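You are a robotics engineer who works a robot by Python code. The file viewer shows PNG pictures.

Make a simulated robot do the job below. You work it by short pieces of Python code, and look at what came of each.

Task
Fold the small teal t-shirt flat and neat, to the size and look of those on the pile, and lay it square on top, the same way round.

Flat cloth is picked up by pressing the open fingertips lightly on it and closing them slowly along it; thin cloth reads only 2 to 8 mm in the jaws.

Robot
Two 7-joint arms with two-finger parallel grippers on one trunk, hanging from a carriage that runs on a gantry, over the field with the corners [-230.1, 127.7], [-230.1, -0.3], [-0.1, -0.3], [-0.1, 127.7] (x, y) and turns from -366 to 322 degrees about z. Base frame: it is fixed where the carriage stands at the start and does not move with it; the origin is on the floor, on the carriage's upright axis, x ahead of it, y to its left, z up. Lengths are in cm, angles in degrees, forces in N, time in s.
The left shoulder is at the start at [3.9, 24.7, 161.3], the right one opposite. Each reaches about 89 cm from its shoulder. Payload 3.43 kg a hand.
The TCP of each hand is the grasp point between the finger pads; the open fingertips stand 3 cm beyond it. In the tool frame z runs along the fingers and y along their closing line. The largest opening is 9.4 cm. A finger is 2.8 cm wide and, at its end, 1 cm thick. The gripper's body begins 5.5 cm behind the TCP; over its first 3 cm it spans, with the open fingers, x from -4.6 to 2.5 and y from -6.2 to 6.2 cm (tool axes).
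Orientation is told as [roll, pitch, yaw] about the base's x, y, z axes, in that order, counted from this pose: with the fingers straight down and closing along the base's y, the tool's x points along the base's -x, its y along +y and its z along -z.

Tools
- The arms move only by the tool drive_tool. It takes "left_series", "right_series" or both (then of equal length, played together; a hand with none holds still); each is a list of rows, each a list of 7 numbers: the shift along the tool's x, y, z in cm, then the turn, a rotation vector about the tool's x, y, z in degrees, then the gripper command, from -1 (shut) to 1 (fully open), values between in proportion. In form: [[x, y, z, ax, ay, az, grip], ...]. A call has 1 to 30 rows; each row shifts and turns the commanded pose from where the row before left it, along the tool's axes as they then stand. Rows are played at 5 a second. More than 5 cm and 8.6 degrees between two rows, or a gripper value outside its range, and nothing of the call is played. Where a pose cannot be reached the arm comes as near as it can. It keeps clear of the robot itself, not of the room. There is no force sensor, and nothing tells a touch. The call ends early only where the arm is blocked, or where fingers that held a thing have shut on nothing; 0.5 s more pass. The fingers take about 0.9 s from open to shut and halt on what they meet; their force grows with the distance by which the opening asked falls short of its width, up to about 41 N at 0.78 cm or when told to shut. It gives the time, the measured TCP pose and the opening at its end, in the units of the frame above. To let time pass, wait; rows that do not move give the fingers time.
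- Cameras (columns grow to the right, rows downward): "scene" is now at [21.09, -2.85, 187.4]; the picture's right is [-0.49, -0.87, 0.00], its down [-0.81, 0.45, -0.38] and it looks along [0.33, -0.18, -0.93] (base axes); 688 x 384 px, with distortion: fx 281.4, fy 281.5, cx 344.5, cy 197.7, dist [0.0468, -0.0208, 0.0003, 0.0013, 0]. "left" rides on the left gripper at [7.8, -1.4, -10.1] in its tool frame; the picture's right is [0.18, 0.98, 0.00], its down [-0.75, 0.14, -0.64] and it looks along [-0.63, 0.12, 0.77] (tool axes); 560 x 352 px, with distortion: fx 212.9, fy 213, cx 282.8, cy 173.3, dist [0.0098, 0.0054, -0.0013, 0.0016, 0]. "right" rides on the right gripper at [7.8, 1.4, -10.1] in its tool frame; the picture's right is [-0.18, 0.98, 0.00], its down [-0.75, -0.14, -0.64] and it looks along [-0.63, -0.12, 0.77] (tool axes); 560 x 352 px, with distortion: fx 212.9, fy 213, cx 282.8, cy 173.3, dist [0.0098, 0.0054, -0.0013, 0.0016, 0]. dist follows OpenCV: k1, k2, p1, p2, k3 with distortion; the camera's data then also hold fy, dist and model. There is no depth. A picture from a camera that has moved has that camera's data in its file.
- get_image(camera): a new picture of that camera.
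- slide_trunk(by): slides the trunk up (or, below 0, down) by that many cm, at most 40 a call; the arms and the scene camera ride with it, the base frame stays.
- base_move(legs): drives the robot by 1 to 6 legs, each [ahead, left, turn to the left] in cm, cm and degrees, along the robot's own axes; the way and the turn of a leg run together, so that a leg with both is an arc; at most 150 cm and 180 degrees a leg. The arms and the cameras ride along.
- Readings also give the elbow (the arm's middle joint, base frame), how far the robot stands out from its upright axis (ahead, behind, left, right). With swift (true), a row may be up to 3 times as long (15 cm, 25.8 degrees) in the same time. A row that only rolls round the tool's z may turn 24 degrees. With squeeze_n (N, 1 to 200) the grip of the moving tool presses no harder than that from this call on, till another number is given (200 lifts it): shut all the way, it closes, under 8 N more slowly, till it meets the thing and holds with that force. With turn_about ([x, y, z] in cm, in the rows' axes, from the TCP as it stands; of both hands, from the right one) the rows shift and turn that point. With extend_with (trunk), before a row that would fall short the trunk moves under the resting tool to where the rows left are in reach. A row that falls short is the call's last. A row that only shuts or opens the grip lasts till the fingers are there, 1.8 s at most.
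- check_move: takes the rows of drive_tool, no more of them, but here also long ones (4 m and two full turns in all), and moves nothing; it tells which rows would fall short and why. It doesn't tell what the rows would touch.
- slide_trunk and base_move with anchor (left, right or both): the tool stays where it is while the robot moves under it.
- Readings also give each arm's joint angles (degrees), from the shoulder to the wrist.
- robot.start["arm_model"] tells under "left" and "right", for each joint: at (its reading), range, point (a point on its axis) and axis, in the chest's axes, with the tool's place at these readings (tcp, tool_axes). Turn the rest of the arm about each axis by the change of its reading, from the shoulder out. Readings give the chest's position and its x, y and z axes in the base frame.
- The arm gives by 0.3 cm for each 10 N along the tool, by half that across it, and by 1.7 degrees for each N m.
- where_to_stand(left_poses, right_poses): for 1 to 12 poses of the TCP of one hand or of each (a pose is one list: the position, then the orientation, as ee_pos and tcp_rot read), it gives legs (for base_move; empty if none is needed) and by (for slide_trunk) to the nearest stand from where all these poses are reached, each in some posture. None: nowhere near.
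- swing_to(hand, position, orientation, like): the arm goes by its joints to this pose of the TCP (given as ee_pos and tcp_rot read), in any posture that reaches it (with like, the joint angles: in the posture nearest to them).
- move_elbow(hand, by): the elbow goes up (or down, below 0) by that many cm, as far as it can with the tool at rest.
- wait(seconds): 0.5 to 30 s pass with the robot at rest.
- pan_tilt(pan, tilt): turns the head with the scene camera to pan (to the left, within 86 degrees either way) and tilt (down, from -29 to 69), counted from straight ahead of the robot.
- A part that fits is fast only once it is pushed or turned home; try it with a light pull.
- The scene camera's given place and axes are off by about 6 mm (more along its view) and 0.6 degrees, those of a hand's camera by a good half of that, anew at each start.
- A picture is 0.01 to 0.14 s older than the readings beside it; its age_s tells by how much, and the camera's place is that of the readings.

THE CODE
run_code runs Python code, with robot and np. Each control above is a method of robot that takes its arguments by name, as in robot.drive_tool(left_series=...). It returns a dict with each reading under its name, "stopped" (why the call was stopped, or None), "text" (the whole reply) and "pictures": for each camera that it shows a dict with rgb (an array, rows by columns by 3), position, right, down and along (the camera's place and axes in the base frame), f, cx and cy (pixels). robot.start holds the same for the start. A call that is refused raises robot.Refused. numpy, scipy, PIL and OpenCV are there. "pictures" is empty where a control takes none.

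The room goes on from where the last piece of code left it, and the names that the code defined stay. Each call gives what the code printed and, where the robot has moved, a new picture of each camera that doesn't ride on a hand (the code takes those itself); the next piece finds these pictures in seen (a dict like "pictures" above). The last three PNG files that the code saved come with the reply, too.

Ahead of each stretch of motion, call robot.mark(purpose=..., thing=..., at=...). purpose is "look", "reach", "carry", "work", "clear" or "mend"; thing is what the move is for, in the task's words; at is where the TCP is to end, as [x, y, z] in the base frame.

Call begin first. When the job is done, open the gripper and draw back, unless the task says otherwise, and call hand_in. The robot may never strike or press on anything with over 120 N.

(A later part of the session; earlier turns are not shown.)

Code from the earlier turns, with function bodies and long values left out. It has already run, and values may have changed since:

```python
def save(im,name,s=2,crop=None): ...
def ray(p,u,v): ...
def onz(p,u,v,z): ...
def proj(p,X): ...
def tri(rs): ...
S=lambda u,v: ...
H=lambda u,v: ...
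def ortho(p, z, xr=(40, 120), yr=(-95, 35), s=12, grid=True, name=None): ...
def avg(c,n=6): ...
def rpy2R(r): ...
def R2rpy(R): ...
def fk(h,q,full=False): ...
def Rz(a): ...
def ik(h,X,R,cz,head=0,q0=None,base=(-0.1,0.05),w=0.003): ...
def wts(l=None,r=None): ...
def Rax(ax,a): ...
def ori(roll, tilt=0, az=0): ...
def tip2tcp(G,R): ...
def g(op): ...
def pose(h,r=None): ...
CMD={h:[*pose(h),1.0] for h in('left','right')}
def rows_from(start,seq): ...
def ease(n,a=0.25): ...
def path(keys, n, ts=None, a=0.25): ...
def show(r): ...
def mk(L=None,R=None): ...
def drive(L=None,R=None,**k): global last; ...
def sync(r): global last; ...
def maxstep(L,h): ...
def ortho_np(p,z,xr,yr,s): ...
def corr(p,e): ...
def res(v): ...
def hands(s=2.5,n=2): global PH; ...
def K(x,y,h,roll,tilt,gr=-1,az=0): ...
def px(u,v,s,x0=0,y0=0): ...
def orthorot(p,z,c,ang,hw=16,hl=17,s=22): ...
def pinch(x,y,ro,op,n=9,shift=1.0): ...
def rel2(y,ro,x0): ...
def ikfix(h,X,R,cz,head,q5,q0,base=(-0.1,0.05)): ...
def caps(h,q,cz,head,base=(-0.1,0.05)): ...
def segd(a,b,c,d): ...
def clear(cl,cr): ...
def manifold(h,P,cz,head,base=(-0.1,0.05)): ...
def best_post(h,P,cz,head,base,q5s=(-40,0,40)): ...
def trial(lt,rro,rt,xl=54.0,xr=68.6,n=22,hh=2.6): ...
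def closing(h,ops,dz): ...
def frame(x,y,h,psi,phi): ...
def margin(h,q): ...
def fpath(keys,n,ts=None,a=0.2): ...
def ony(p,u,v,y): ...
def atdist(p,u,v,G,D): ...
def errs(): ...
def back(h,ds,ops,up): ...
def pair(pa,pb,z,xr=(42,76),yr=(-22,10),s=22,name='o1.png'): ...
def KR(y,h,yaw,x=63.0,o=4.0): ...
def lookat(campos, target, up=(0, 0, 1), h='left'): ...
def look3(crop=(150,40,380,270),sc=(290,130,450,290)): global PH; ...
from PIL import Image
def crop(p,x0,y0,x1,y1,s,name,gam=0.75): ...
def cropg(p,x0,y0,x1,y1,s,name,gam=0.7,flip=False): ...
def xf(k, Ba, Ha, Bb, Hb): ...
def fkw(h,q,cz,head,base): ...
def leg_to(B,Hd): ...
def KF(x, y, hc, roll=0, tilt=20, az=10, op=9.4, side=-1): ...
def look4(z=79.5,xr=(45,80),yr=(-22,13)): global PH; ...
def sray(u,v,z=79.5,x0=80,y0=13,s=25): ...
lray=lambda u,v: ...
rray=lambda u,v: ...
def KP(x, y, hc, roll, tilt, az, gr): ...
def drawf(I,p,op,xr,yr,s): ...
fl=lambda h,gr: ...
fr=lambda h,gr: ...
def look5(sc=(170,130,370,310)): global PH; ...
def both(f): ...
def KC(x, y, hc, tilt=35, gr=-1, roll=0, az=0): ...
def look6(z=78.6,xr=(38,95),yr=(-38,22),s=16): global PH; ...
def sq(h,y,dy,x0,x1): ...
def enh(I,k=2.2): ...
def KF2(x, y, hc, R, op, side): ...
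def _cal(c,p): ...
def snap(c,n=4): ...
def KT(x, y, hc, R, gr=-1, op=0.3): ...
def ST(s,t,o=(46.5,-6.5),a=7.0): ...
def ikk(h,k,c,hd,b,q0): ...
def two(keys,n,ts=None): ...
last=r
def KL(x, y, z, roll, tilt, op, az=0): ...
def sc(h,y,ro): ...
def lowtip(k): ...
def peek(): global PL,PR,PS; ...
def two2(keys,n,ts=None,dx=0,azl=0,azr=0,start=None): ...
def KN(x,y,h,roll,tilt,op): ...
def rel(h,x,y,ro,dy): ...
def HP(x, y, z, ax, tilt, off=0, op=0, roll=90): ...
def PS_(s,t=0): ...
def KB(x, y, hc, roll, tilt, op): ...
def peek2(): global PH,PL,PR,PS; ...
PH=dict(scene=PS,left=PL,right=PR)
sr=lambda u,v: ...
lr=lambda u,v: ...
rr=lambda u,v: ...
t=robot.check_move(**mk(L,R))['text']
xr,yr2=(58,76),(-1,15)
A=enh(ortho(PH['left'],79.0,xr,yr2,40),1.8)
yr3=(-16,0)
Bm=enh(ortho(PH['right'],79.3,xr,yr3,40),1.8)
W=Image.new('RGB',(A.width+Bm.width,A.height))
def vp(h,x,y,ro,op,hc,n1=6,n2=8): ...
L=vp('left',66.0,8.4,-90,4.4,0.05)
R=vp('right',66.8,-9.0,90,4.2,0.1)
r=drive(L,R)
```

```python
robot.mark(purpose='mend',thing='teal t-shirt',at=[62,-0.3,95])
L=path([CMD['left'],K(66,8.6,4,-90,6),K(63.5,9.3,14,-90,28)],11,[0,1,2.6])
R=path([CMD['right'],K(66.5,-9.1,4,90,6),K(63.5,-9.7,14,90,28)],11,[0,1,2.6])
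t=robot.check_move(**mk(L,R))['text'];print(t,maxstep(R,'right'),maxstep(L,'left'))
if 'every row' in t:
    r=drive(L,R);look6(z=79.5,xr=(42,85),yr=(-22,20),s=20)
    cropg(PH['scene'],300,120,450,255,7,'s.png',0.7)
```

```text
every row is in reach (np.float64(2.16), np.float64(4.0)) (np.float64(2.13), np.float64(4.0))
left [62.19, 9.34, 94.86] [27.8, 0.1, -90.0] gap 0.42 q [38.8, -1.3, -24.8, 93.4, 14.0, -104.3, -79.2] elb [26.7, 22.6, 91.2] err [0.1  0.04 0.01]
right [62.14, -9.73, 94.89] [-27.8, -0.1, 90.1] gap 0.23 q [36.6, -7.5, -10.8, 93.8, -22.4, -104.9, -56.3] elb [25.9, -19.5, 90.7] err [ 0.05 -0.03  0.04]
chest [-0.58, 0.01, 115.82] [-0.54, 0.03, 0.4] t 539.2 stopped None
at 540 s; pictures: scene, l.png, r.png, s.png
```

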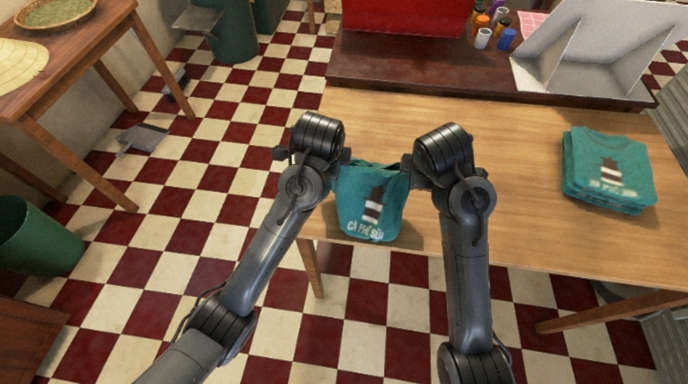

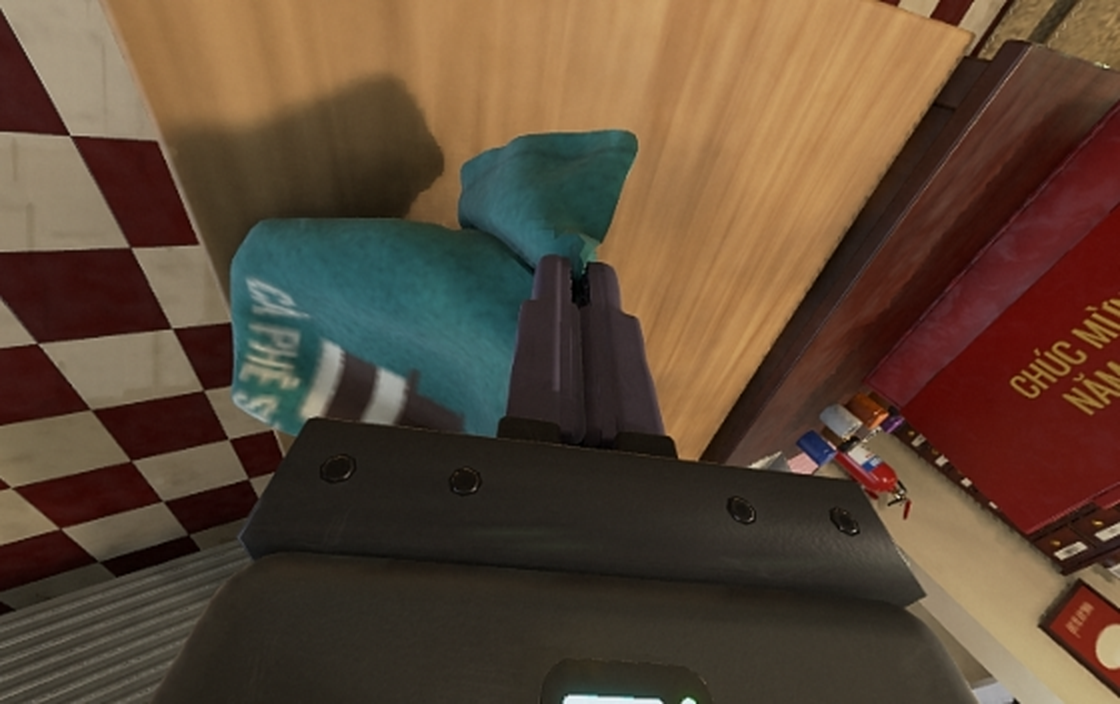

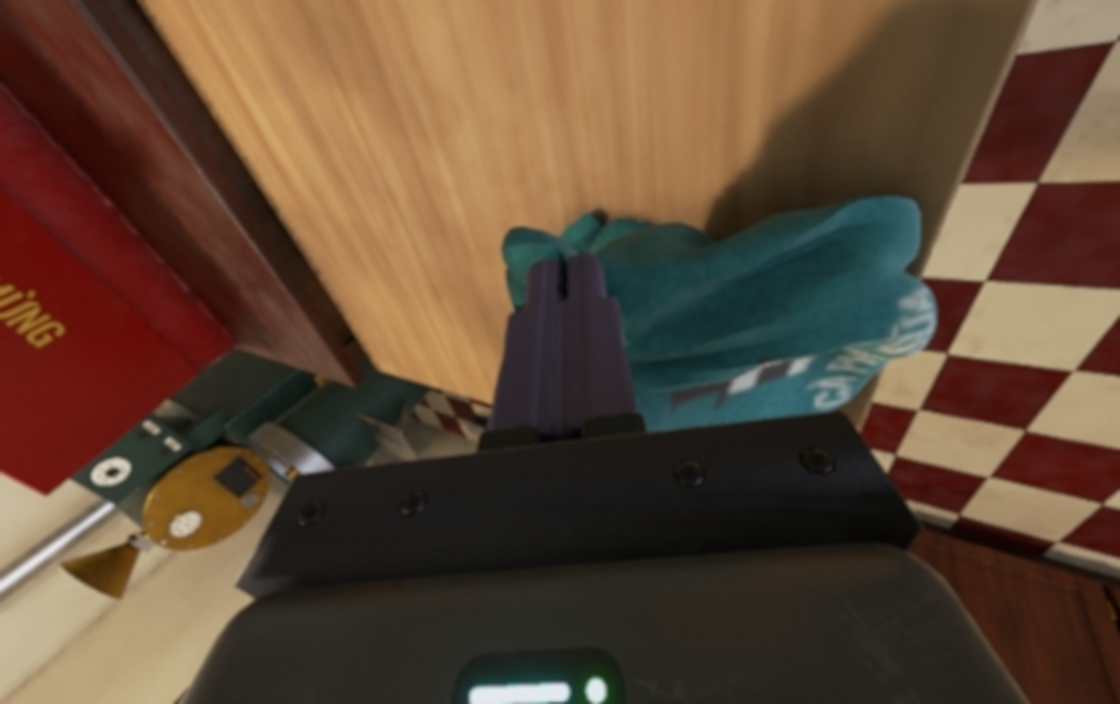

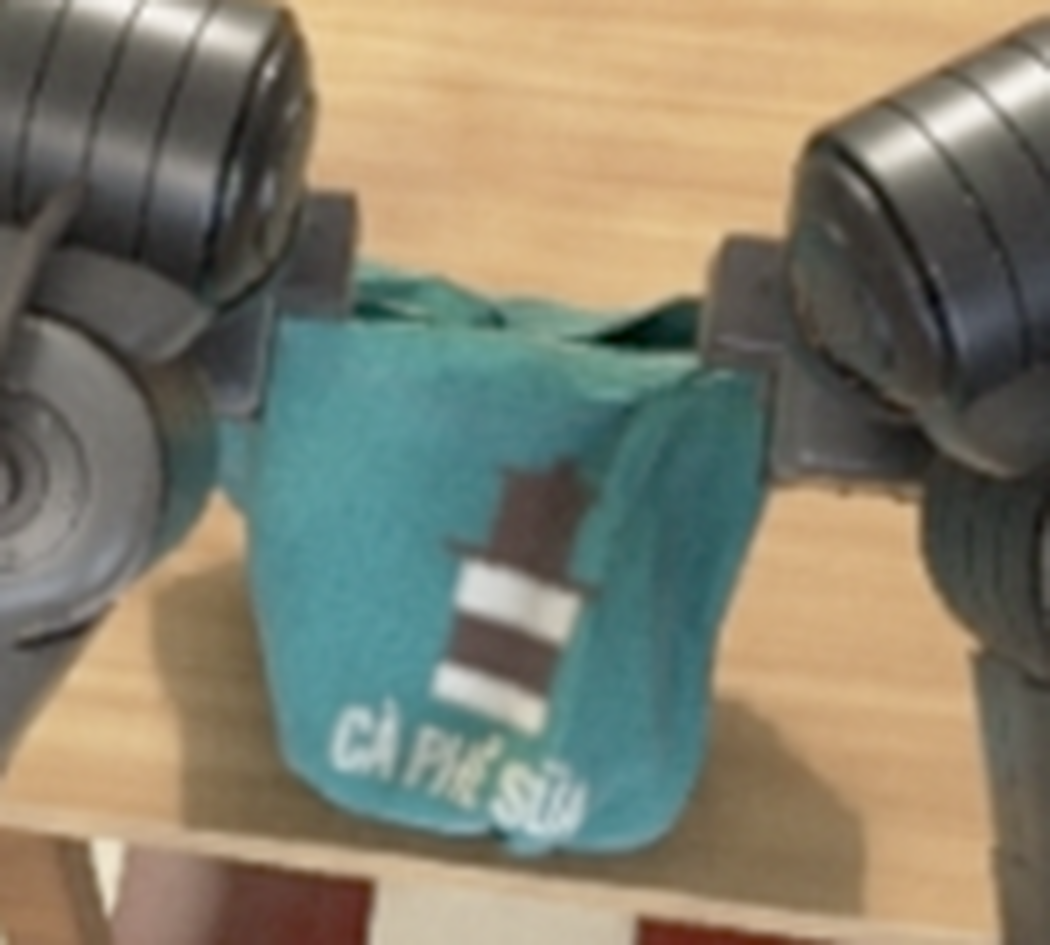

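```python
robot.mark(purpose='mend',thing='teal t-shirt',at=[71,-0.3,129])
ks=[(61,28,48),(64,42,62),(74,50,70)]
L=path([CMD['left']]+[K(x,9.1,h,-90,t) for x,h,t in ks],24,[0,1,2,2.9])
R=path([CMD['right']]+[K(x,-9.5,h,90,t) for x,h,t in ks],24,[0,1,2,2.9])
t=robot.check_move(**mk(L,R))['text'];print(t,maxstep(R,'right'),maxstep(L,'left'))
if 'every row' in t:
    r=drive(L,R);look6()
    cropg(PH['scene'],270,0,490,200,5,'s.png',0.7)
```

```text
every row is in reach (np.float64(2.18), np.float64(2.99)) (np.float64(2.18), np.float64(2.99))
left [71.23, 9.08, 129.24] [70.2, 0.0, -90.1] gap 0.42 q [70.1, -0.8, -24.1, 84.5, 5.5, -84.5, -71.5] elb [36.1, 23.0, 107.0] err [ 0.05 -0.02  0.01]
right [71.23, -9.5, 129.23] [-70.1, -0.1, 89.9] gap 0.23 q [71.5, 1.8, -20.8, 84.3, -21.7, -84.7, -47.5] elb [36.6, -24.4, 107.8] err [0.05 0.   0.  ]
chest [-0.6, 0.02, 115.82] [-0.54, 0.04, 0.4] t 545.3 stopped None
at 547 s; pictures: scene, l.png, r.png, s.png
```

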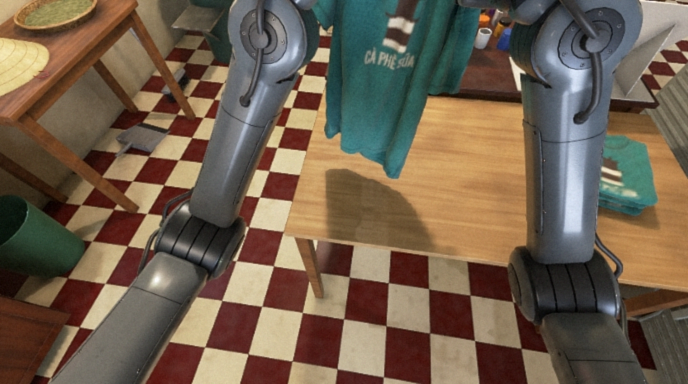

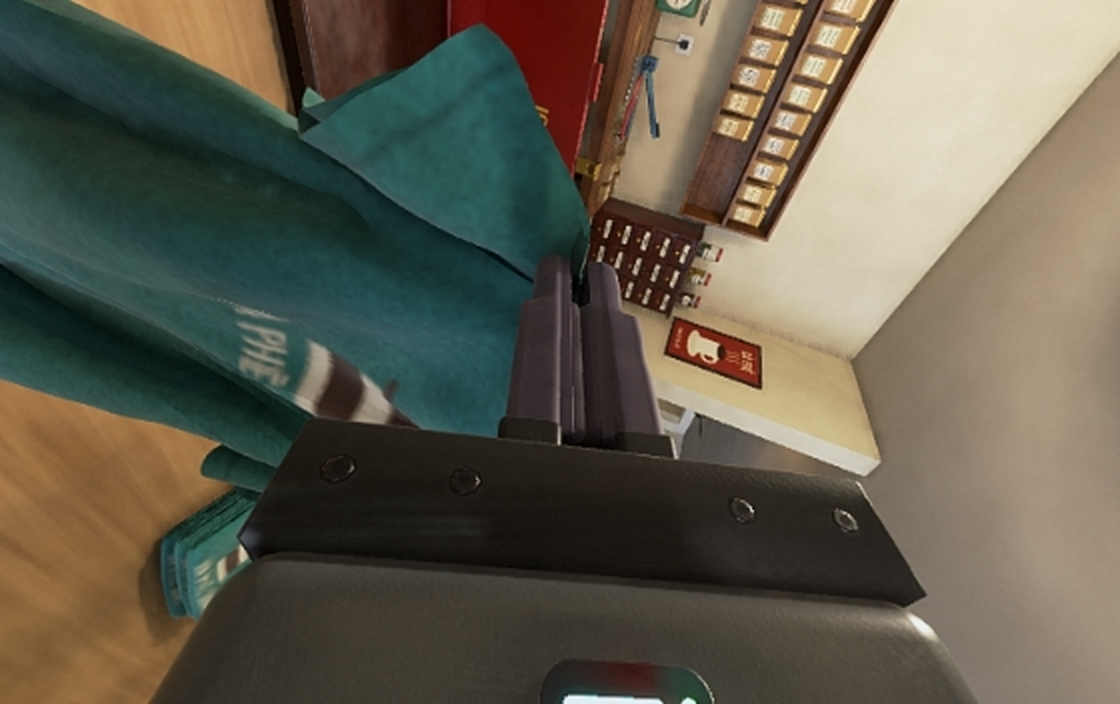

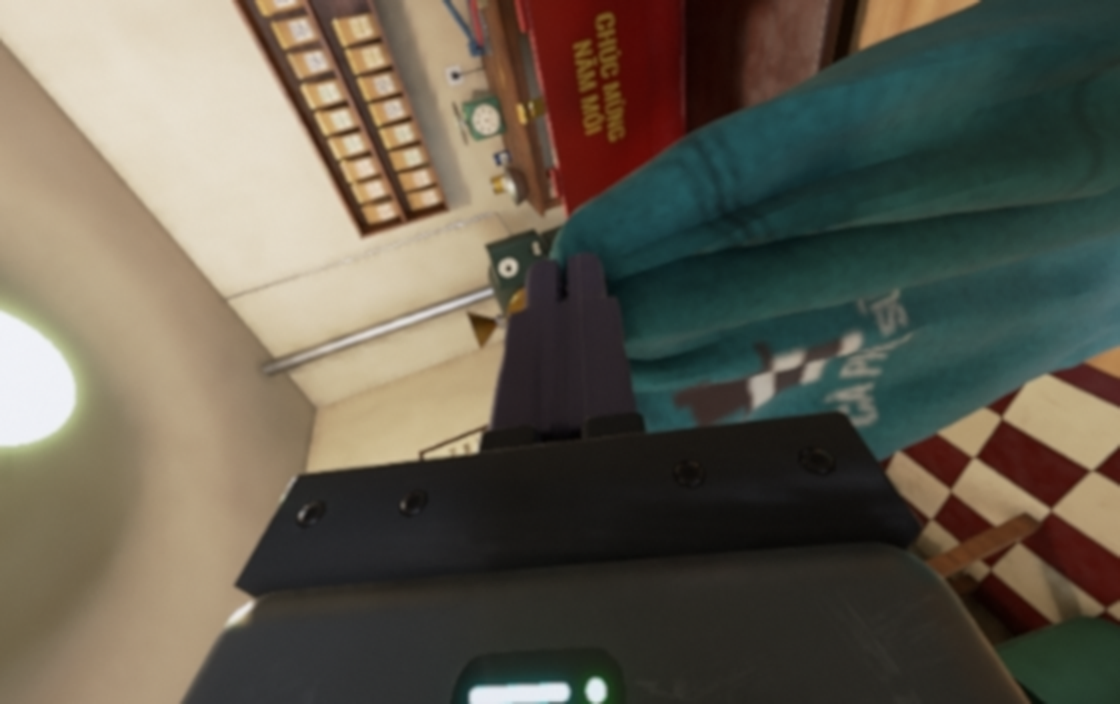

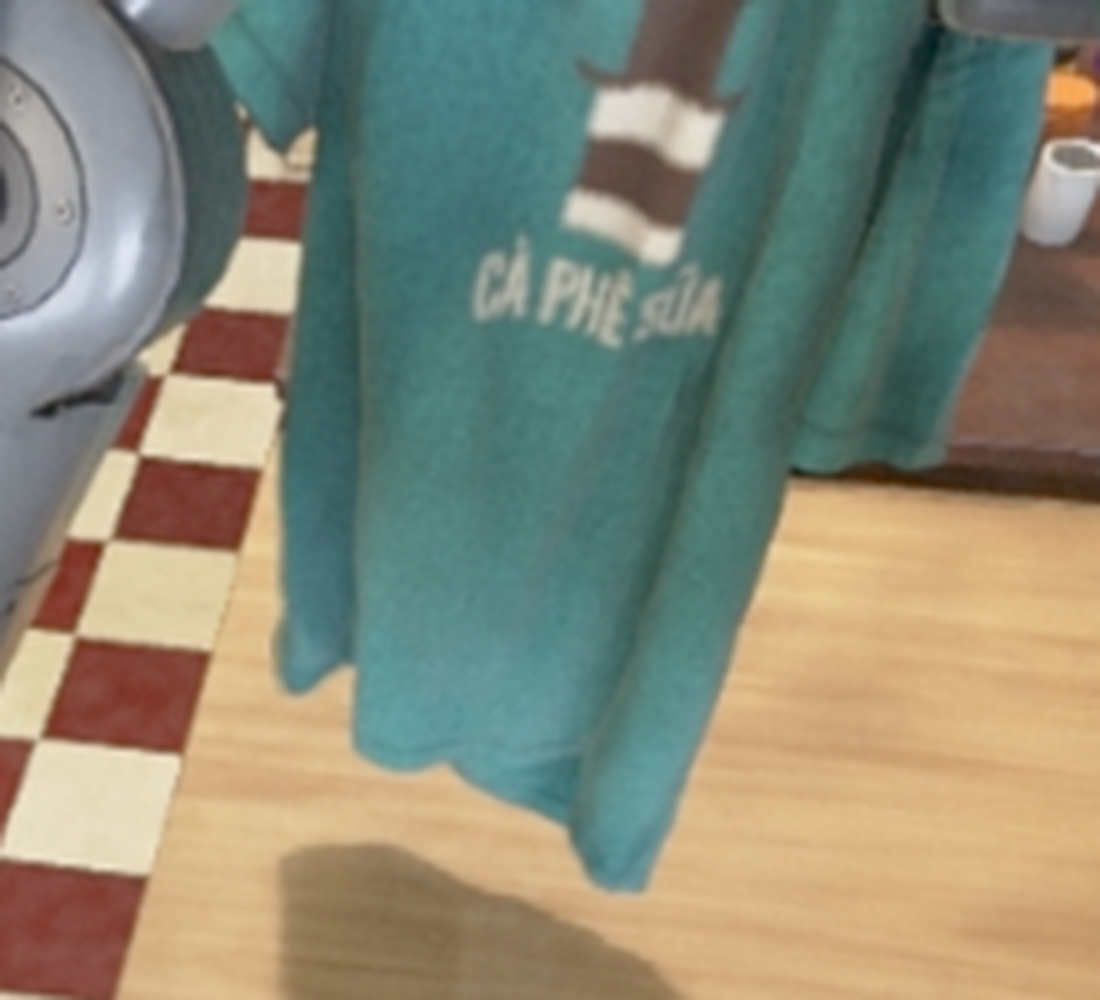

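```python
for u,v in [(396,178),(350,153),(329,138),(455,93)]:
    o,d=ray(PH['scene'],u,v);print([(o+d*(x-o[0])/d[0]).round(1).tolist() for x in (70,75,80)])
ks=[(84,50,78),(90,47.5,82),(85,41,76),(72,28,62),(60,14,52),(52.5,4.5,48),(51.2,1.6,46)]
ts=[0,1.1,1.9,2.8,4.4,6,7.1,7.6]
L=path([CMD['left']]+[K(x-0.0,9.1-1.5*min(1,i/1),h,-90,t) for i,(x,h,t) in enumerate(ks)],30,ts,0.12)
R=path([CMD['right']]+[K(x,-9.5-1.5*min(1,i/1),h,90,t) for i,(x,h,t) in enumerate(ks)],30,ts,0.12)
t=robot.check_move(**mk(L,R))['text'];print(t,maxstep(R,'right'),maxstep(L,'left'))
```

```text
[[70.0, -7.1, 81.0], [75.0, -7.9, 74.4], [80.0, -8.8, 67.7]]
[[70.0, 6.0, 89.4], [75.0, 6.5, 83.6], [80.0, 7.0, 77.8]]
[[70.0, 11.2, 94.0], [75.0, 12.3, 88.7], [80.0, 13.4, 83.4]]
[[70.0, -13.6, 109.4], [75.0, -15.1, 105.7], [80.0, -16.6, 102.1]]
every row is in reach (np.float64(3.31), np.float64(2.44)) (np.float64(3.31), np.float64(2.44))
at 547 s; pictures: scene
```

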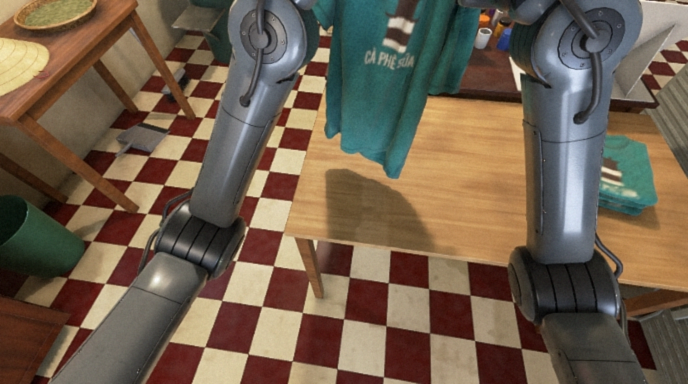

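```python
ks=[(84,50,78,-1.5,0),(91,48.5,84,-3,0),(89,43,80,-3,0.5),(81,37,72,-3.2,1.5),(69.5,26.5,62,-3.5,2.2),(58,14,54,-3.5,2.5),(51,5,50,-3.5,2.5),(49.3,2.2,48,-3.5,2.5)]
ts=[0,1.1,2.0,2.7,3.7,5.1,6.6,7.7,8.2]
L=path([CMD['left']]+[K(x,9.1+dy,h+dl*min(1,h/25),-90,t) if h>25 else K(x+dl,9.1+dy,h,-90,t) for x,h,t,dy,dl in [(a,b,c,d,(-e if b>25 else e)) for a,b,c,d,e in ks]],30,ts,0.12)
R=path([CMD['right']]+[K(x,-9.5+dy,h,90,t) for x,h,t,dy,dl in ks],30,ts,0.12)
robot.mark(purpose='mend',thing='teal t-shirt',at=[48,-3.7,82.5])
t=robot.check_move(**mk(L,R))['text'];print(t,maxstep(R,'right'),maxstep(L,'left'))
if 'every row' in t:
    r=drive(L,R);look6(z=79,xr=(40,100),yr=(-35,22),s=15)
```

```text
every row is in reach (np.float64(3.38), np.float64(2.41)) (np.float64(3.49), np.float64(2.41))
left [49.69, 5.64, 82.39] [48.0, -0.2, -90.0] gap 0.42 q [36.2, 27.1, -76.2, 113.5, 42.9, -82.3, -54.9] elb [22.5, 37.4, 90.9] err [ 0.12  0.04 -0.02]
right [47.18, -12.95, 82.47] [-48.2, 0.2, 90.1] gap 0.23 q [29.1, 43.3, -61.6, 125.0, -5.7, -78.7, -14.8] elb [17.8, -45.8, 93.4] err [0.11 0.05 0.06]
chest [-0.59, 0.02, 115.88] [-0.54, 0.03, 0.4] t 553.2 stopped None
at 553 s; pictures: scene, l.png, r.png, s.png
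```

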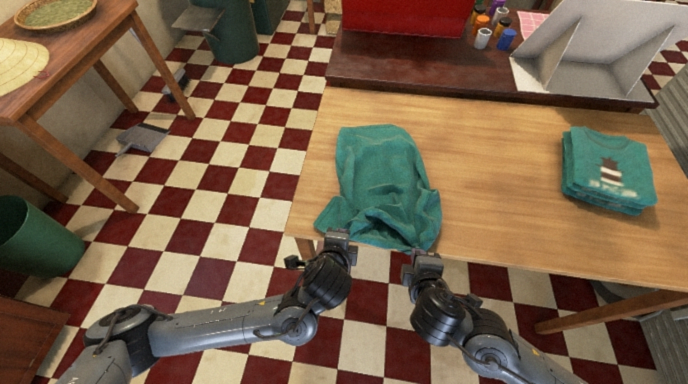

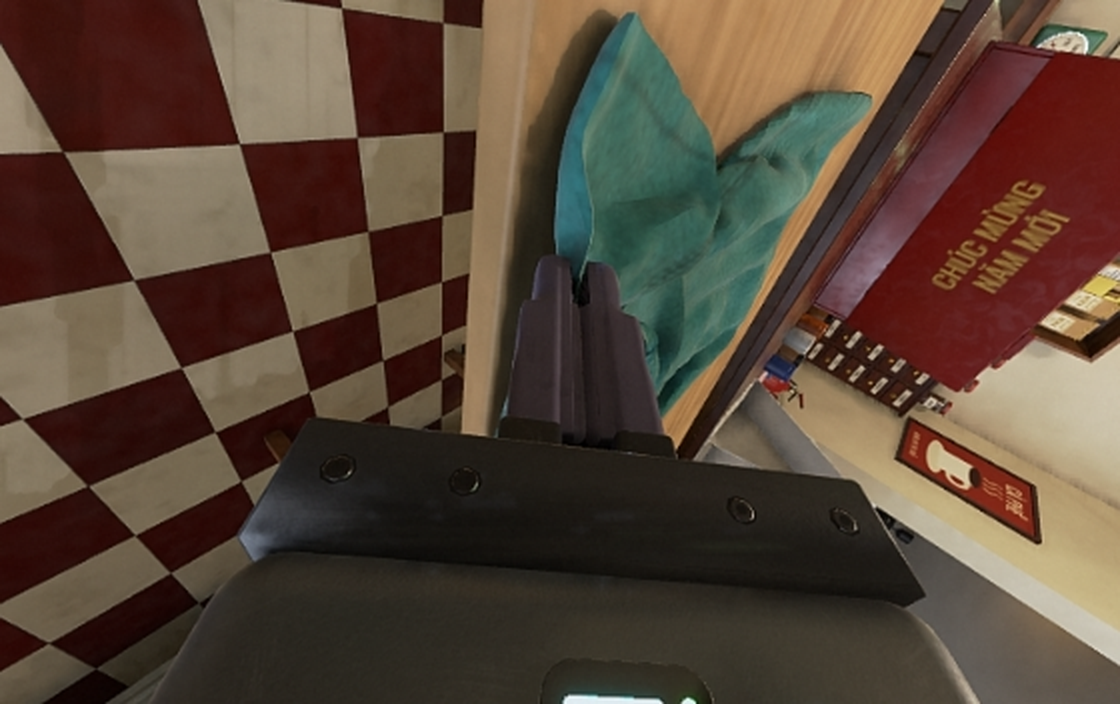

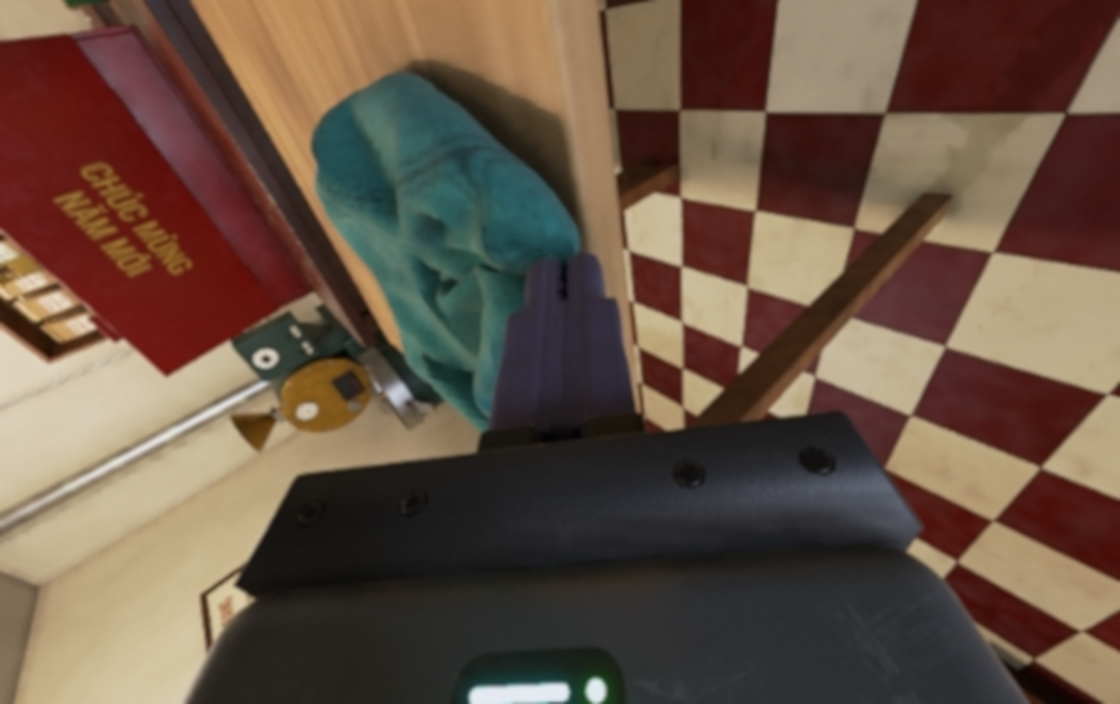

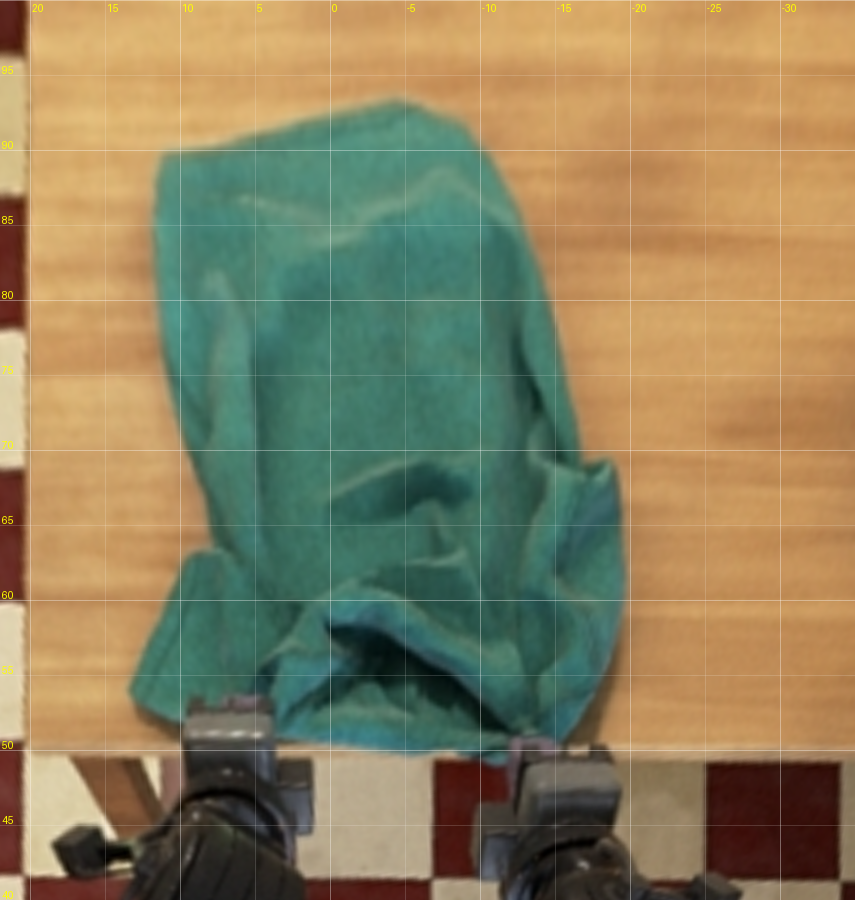

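```python
robot.mark(purpose='mend',thing='sleeves of the teal t-shirt',at=[54,-4,92])
def opn(h,op): X,Rr,_=CMD[h];return (X+np.array([0,0,0.6]),Rr,g(op))
L=path([CMD['left'],opn('left',3.5),K(50.5,6.5,6,-90,42,g(4.5)),K(55,9.5,11,-90,18,g(5))],15,[0,1,1.8,3.2])
R=path([CMD['right'],opn('right',3.5),K(48.5,-13.5,6,90,42,g(4.5)),K(55,-17,11,90,18,g(5))],15,[0,1,1.8,3.2])
t=robot.check_move(**mk(L,R))['text'];print(t,maxstep(R,'right'),maxstep(L,'left'))
if 'every row' in t:
    r=drive(L,R);look6(z=79,xr=(40,100),yr=(-35,22),s=15)
```

```text
left hand would fall short: row 15 (row 15: joint 6 at its end (1 is at the shoulder); short by 0.6 cm and 1.0 degrees; another posture of the arm reaches the last pose; with extend_with the robot looks for a place from which the rows are in reach)
right hand would fall short: row 14, 15 (row 14: joint 6 at its end (1 is at the shoulder); short by 0.8 cm and 1.0 degrees; another posture of the arm reaches the last pose; with extend_with the robot looks for a place from which the rows are in reach) (np.float64(2.21), np.float64(4.53)) (np.float64(1.78), np.float64(4.53))
at 553 s; pictures: scene
```

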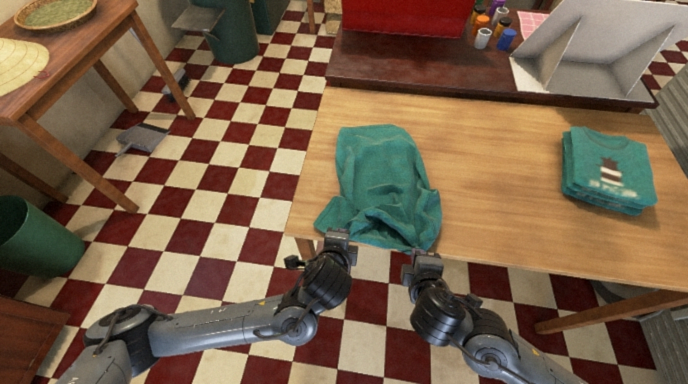

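```python
L=path([CMD['left'],opn('left',3.5),K(50.5,6.5,5.5,-90,44,g(4.5)),K(54,9.5,8,-90,32,g(5))],13,[0,1,1.8,2.9])
R=path([CMD['right'],opn('right',3.5),K(48.5,-13.5,5.5,90,44,g(4.5)),K(56,-18,8,90,32,g(5))],13,[0,1,1.8,2.9])
t=robot.check_move(**mk(L,R))['text'];print(t,maxstep(R,'right'),maxstep(L,'left'))
if 'every row' in t:
    r=drive(L,R);look6(z=79,xr=(40,100),yr=(-35,22),s=15)
```

```text
every row is in reach (np.float64(2.77), np.float64(3.02)) (np.float64(1.55), np.float64(3.02))
left [52.47, 9.49, 88.71] [32.1, 0.0, -90.1] gap 4.79 q [28.3, 14.5, -44.7, 112.6, 38.9, -102.2, -82.4] elb [21.1, 31.1, 87.6] err [ 0.06 -0.01 -0.03]
right [54.45, -17.94, 88.81] [-32.1, -0.2, 90.0] gap 4.94 q [15.5, -0.6, -6.5, 115.0, -15.3, -98.9, -68.6] elb [15.6, -23.8, 84.1] err [0.04 0.06 0.07]
chest [-0.61, 0.01, 115.88] [-0.54, 0.03, 0.4] t 556.9 stopped None
at 557 s; pictures: scene, l.png, r.png, s.png
```

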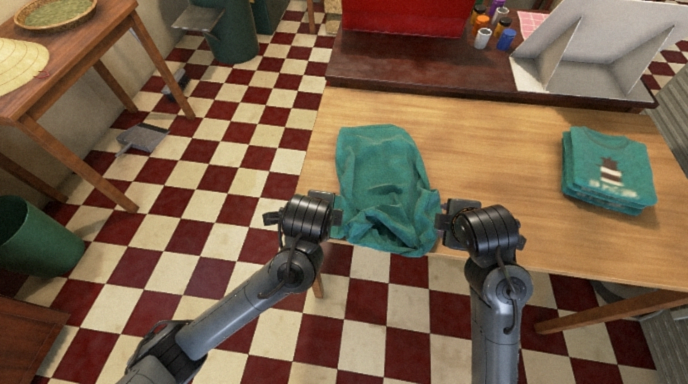

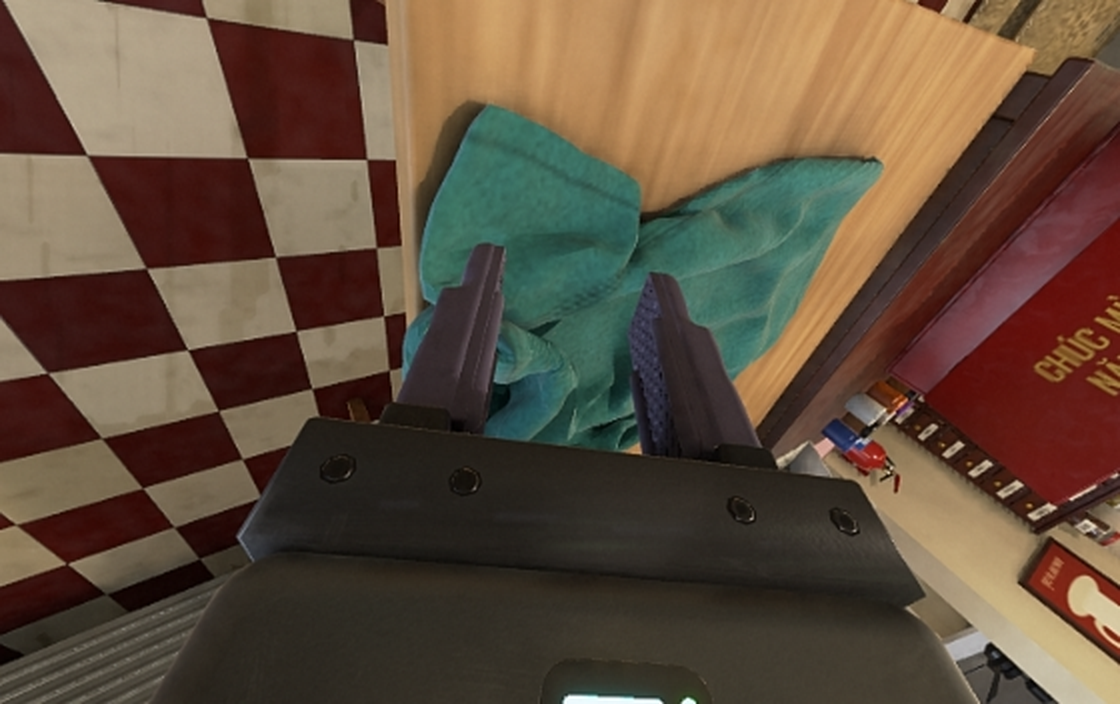

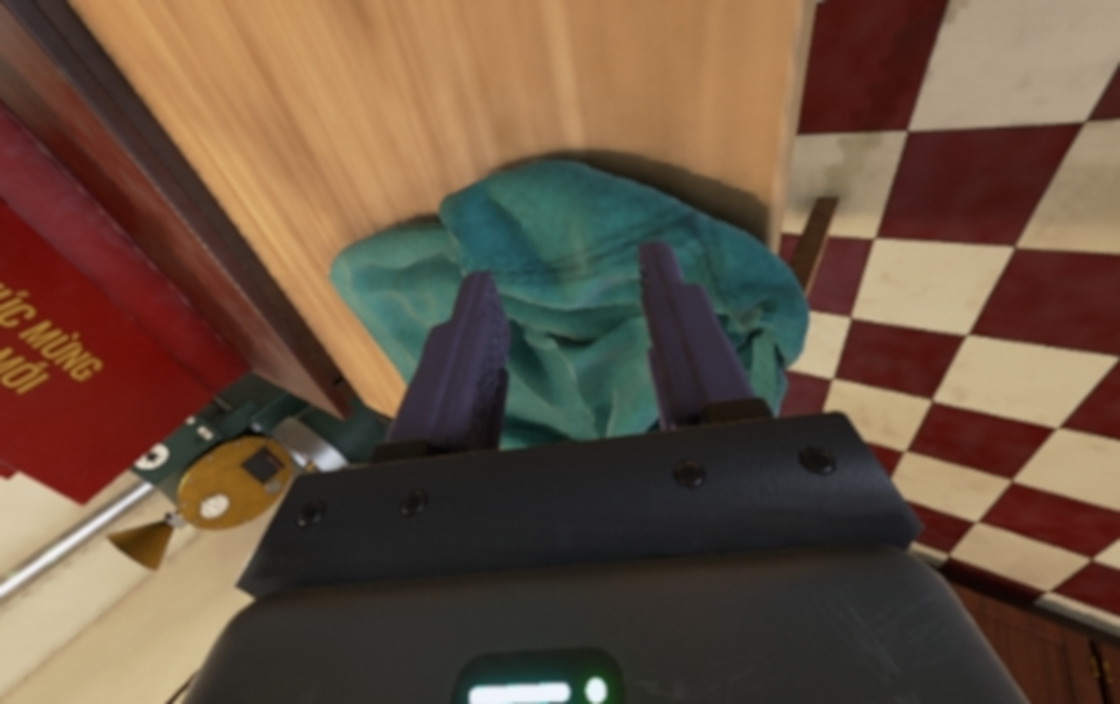

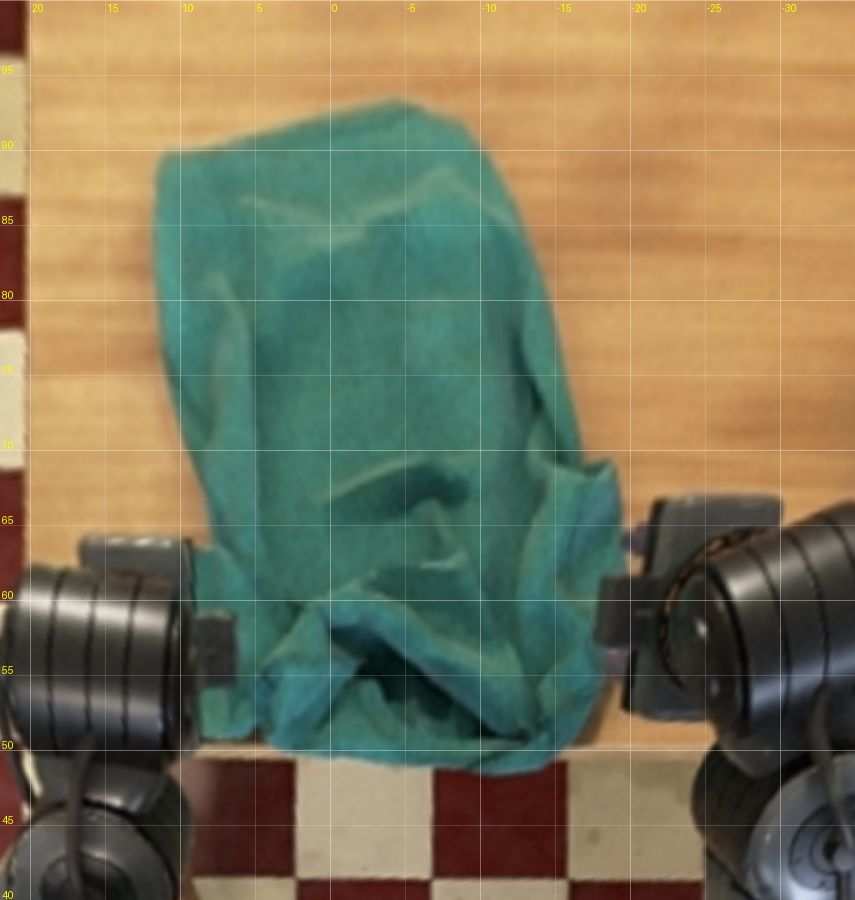

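```python
PL=snap('left',8);PR=snap('right',10);PS=snap('scene',10);PH=dict(scene=PS,left=PL,right=PR)
im=Image.fromarray(PR['rgb'][65:215,205:415]).resize((1260,900),Image.LANCZOS);enh(im,2.2).save('r.png')
im=Image.fromarray(PS['rgb'][175:265,320:455]).resize((1215,810),Image.LANCZOS);enh(im,2.0).save('s.png')
im=Image.fromarray(PL['rgb'][45:225,195:345]).resize((900,1080),Image.LANCZOS);enh(im,2.0).save('l.png')
```

```text
at 557 s; pictures: r.png, s.png, l.png
```

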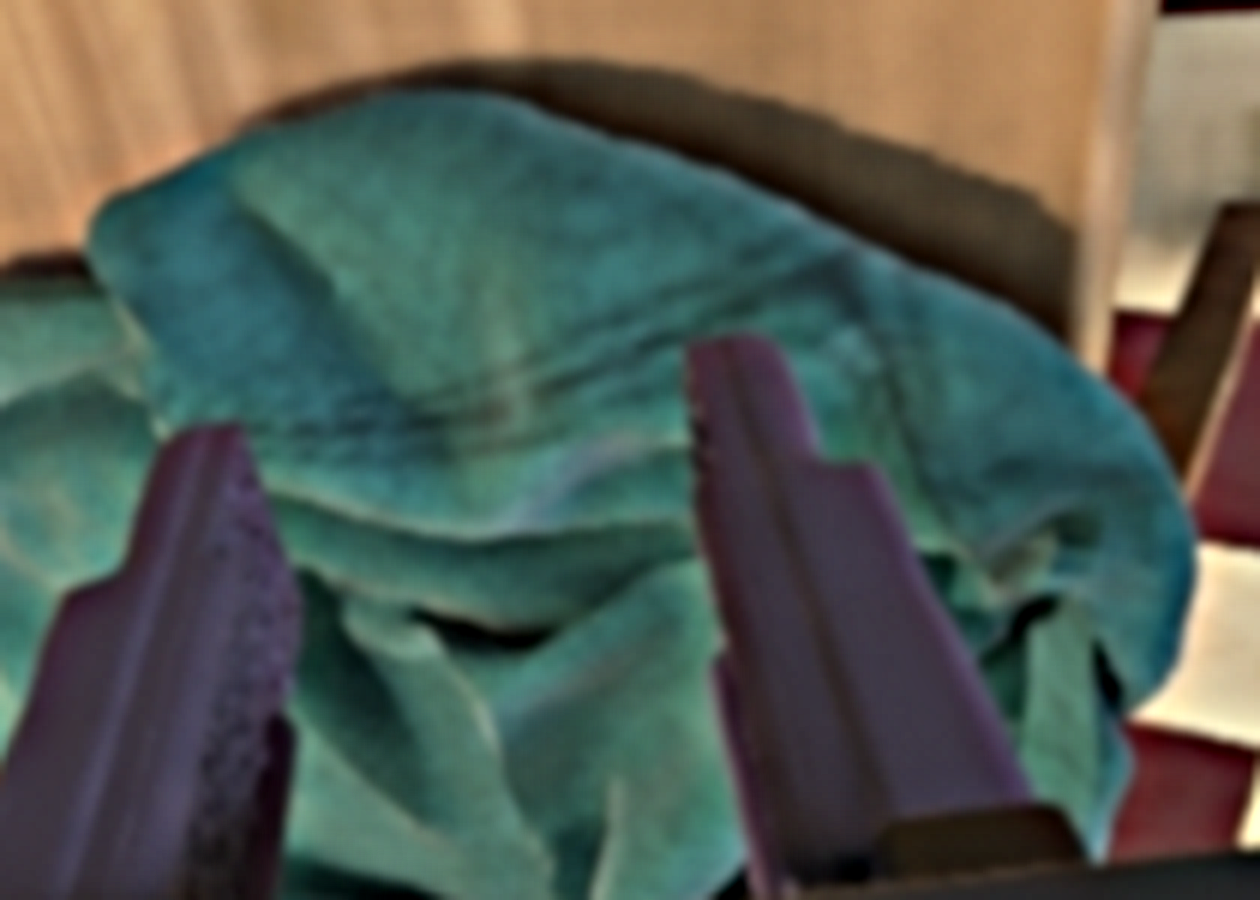

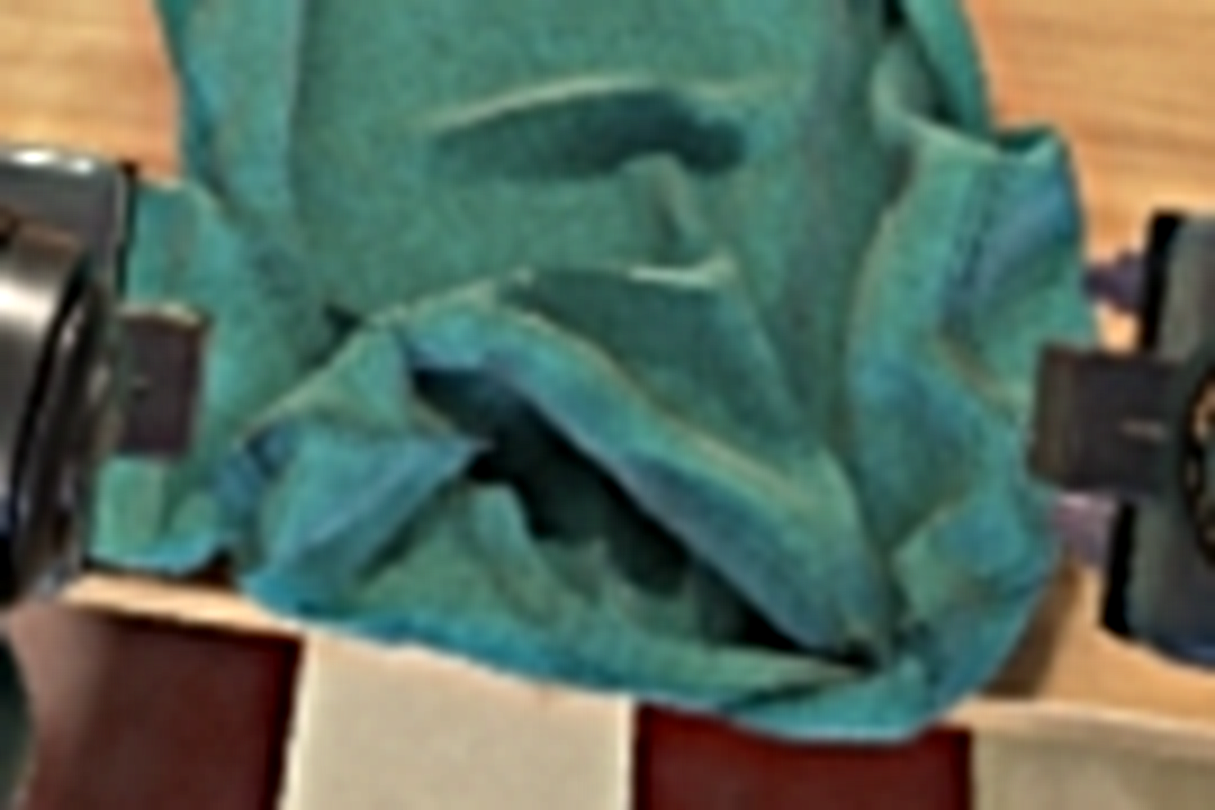

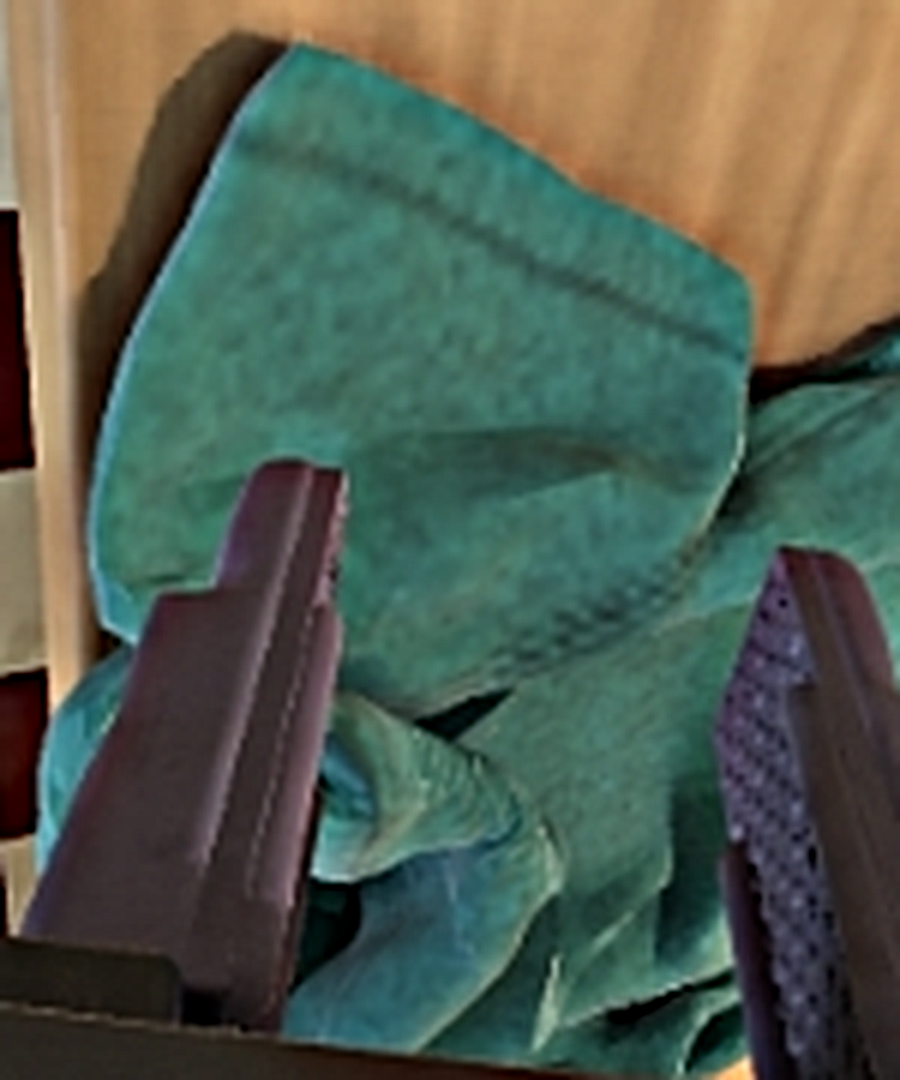

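```python
for n,(u,v) in dict(tip=(850,255),e1=(700,170),e2=(520,100),e3=(400,92),e4=(90,235),e0=(1050,335),neck=(1000,590)).items():
    print(n,[onz(PR,205+u/6,65+v/6,z).round(1).tolist()[:2] for z in (79,80,81,82)])
for n,(u,v) in dict(cuff=(297,42),t1=(130,340),t2=(92,540),t3=(105,625),cuff2=(748,280)).items():
    print(n,[onz(PL,195+u/6,45+v/6,z).round(1).tolist()[:2] for z in (78.5,79.3,80)])
for u,v in [(1055,545),(1020,630),(1085,270),(1060,135),(95,555),(180,572)]:
    print('s',[onz(PS,320+u/9,175+v/9,z).round(1).tolist()[:2] for z in (79,80,81,82)])
B=tuple(last['robot x, y, heading'][:2]);Hd=last['robot x, y, heading'][2]
for czz in (116,122,128):
  for bx in (-0.5,-8):
    o=[]
    for h,k in (('left',KT(53,8.7,0,ori(-75,0))),('right',KT(56,-18,0,ori(155,0))),('right',KT(56,-18,0,ori(-25,0)))):
        q,e,a=ik(h,k[0],k[1],czz,Hd,last[h+'_joint angles'],(bx,0));o.append(f"{q.round(0).astype(int).tolist()} {e:.1f}")
    print(czz,bx,o)
```

```text
tip [[53.9, -17.5], [53.6, -17.9], [53.2, -18.4], [52.9, -18.9]]
e1 [[56.2, -18.7], [55.7, -19.1], [55.3, -19.5], [54.8, -19.9]]
e2 [[59.2, -19.7], [58.6, -20.1], [57.9, -20.4], [57.3, -20.8]]
e3 [[61.5, -19.8], [60.7, -20.2], [60.0, -20.5], [59.2, -20.9]]
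e4 [[70.7, -16.8], [69.4, -17.4], [68.1, -17.9], [66.8, -18.4]]
e0 [[51.1, -16.4], [50.9, -17.0], [50.7, -17.5], [50.5, -18.1]]
neck [[51.4, -11.8], [51.2, -12.6], [51.0, -13.4], [50.8, -14.2]]
cuff [[54.2, 13.3], [53.8, 13.5], [53.5, 13.7]]
t1 [[51.8, 9.3], [51.6, 9.7], [51.3, 10.0]]
t2 [[51.2, 6.1], [50.9, 6.6], [50.7, 7.0]]
t3 [[51.3, 4.4], [51.1, 5.0], [50.9, 5.5]]
cuff2 [[63.7, 9.8], [62.9, 10.2], [62.2, 10.5]]
s [[55.0, -18.3], [54.5, -18.0], [54.0, -17.7], [53.5, -17.4]]
s [[52.3, -17.3], [51.8, -17.0], [51.4, -16.7], [50.9, -16.4]]
s [[64.2, -19.5], [63.5, -19.2], [62.9, -18.9], [62.3, -18.6]]
s [[69.0, -19.0], [68.3, -18.7], [67.6, -18.4], [66.9, -18.1]]
s [[50.9, 8.3], [50.5, 8.1], [50.0, 8.0], [49.6, 7.9]]
s [[50.7, 5.8], [50.3, 5.7], [49.8, 5.7], [49.4, 5.6]]
116 -0.5 ['[26, -8, -17, 88, 0, -114, -57] 0.6', '[28, -3, -6, 87, -1, -114, -147] 0.5', '[28, -3, -6, 87, 0, -114, 32] 0.5']
116 -8 ['[41, -8, -24, 65, 33, -109, -84] 0.0', '[44, -7, 8, 62, -35, -108, -122] 0.0', '[43, -2, -14, 63, 29, -108, 9] 0.0']
122 -0.5 ['[28, -2, -31, 80, 39, -109, -84] 0.0', '[27, -9, 8, 79, -38, -109, -122] 0.0', '[27, 1, -17, 80, 30, -108, 11] 0.0']
122 -8 ['[39, -10, -20, 59, 30, -100, -83] 0.0', '[42, -3, 3, 54, -36, -98, -119] 0.0', '[41, -4, -11, 56, 30, -98, 7] 0.0']
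128 -0.5 ['[24, -6, -26, 73, 35, -99, -84] 0.0', '[26, -4, 4, 70, -41, -98, -116] 0.0', '[26, -2, -15, 71, 34, -98, 6] 0.0']
128 -8 ['[38, -12, -15, 50, 23, -89, -80] 0.0', '[43, -1, -3, 44, -32, -86, -120] 0.0', '[42, -7, -6, 45, 28, -87, 6] 0.0']
at 557 s; pictures: none, as the robot has not moved
```

```python
robot.mark(purpose='mend',thing='sleeves of the teal t-shirt',at=[53.7,-4,81.3])
r=robot.slide_trunk(by=9);sync(r)
def vp2(h,x,y,ro,op,hc,n1=13,n2=7):
    Rr=ori(ro,0)
    s=path([CMD[h],KT(x,y,3.5,Rr,g(op),op),KT(x,y,hc,Rr,g(op),op)],n1,[0,2,3])
    for i,o in enumerate(list(np.linspace(op,1.3,n2+1)[1:])+[0,0,0]):
        s.append((s[n1-1][0]+np.array([0.003*(i+1),0,0]),Rr,g(o)))
    return s
L=vp2('left',53.0,8.7,-100,4.0,-0.08);R=vp2('right',54.6,-16.7,90,4.4,0.15)
t=robot.check_move(**mk(L,R))['text'];print(t,maxstep(R,'right'),maxstep(L,'left'))
if 'every row' in t:
    r=drive(L,R);look6(z=79,xr=(40,100),yr=(-35,22),s=15)
```

```text
every row is in reach (np.float64(2.1), np.float64(4.59)) (np.float64(2.06), np.float64(4.8))
left [53.1, 8.7, 81.26] [-0.1, -0.2, -99.7] gap 0.46 q [24.8, -4.7, -25.7, 77.9, 29.5, -104.0, -103.5] elb [20.0, 20.6, 95.4] err [0.07 0.   0.14]
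right [54.67, -16.71, 81.46] [-0.1, 0.3, 90.0] gap 0.53 q [22.5, -4.7, -3.9, 81.1, -12.8, -104.1, -72.0] elb [19.3, -21.5, 94.8] err [ 0.04 -0.01  0.11]
chest [-0.56, 0.01, 124.81] [-0.54, 0.04, 0.4] t 571.5 stopped None
at 572 s; pictures: scene, l.png, r.png, s.png
```

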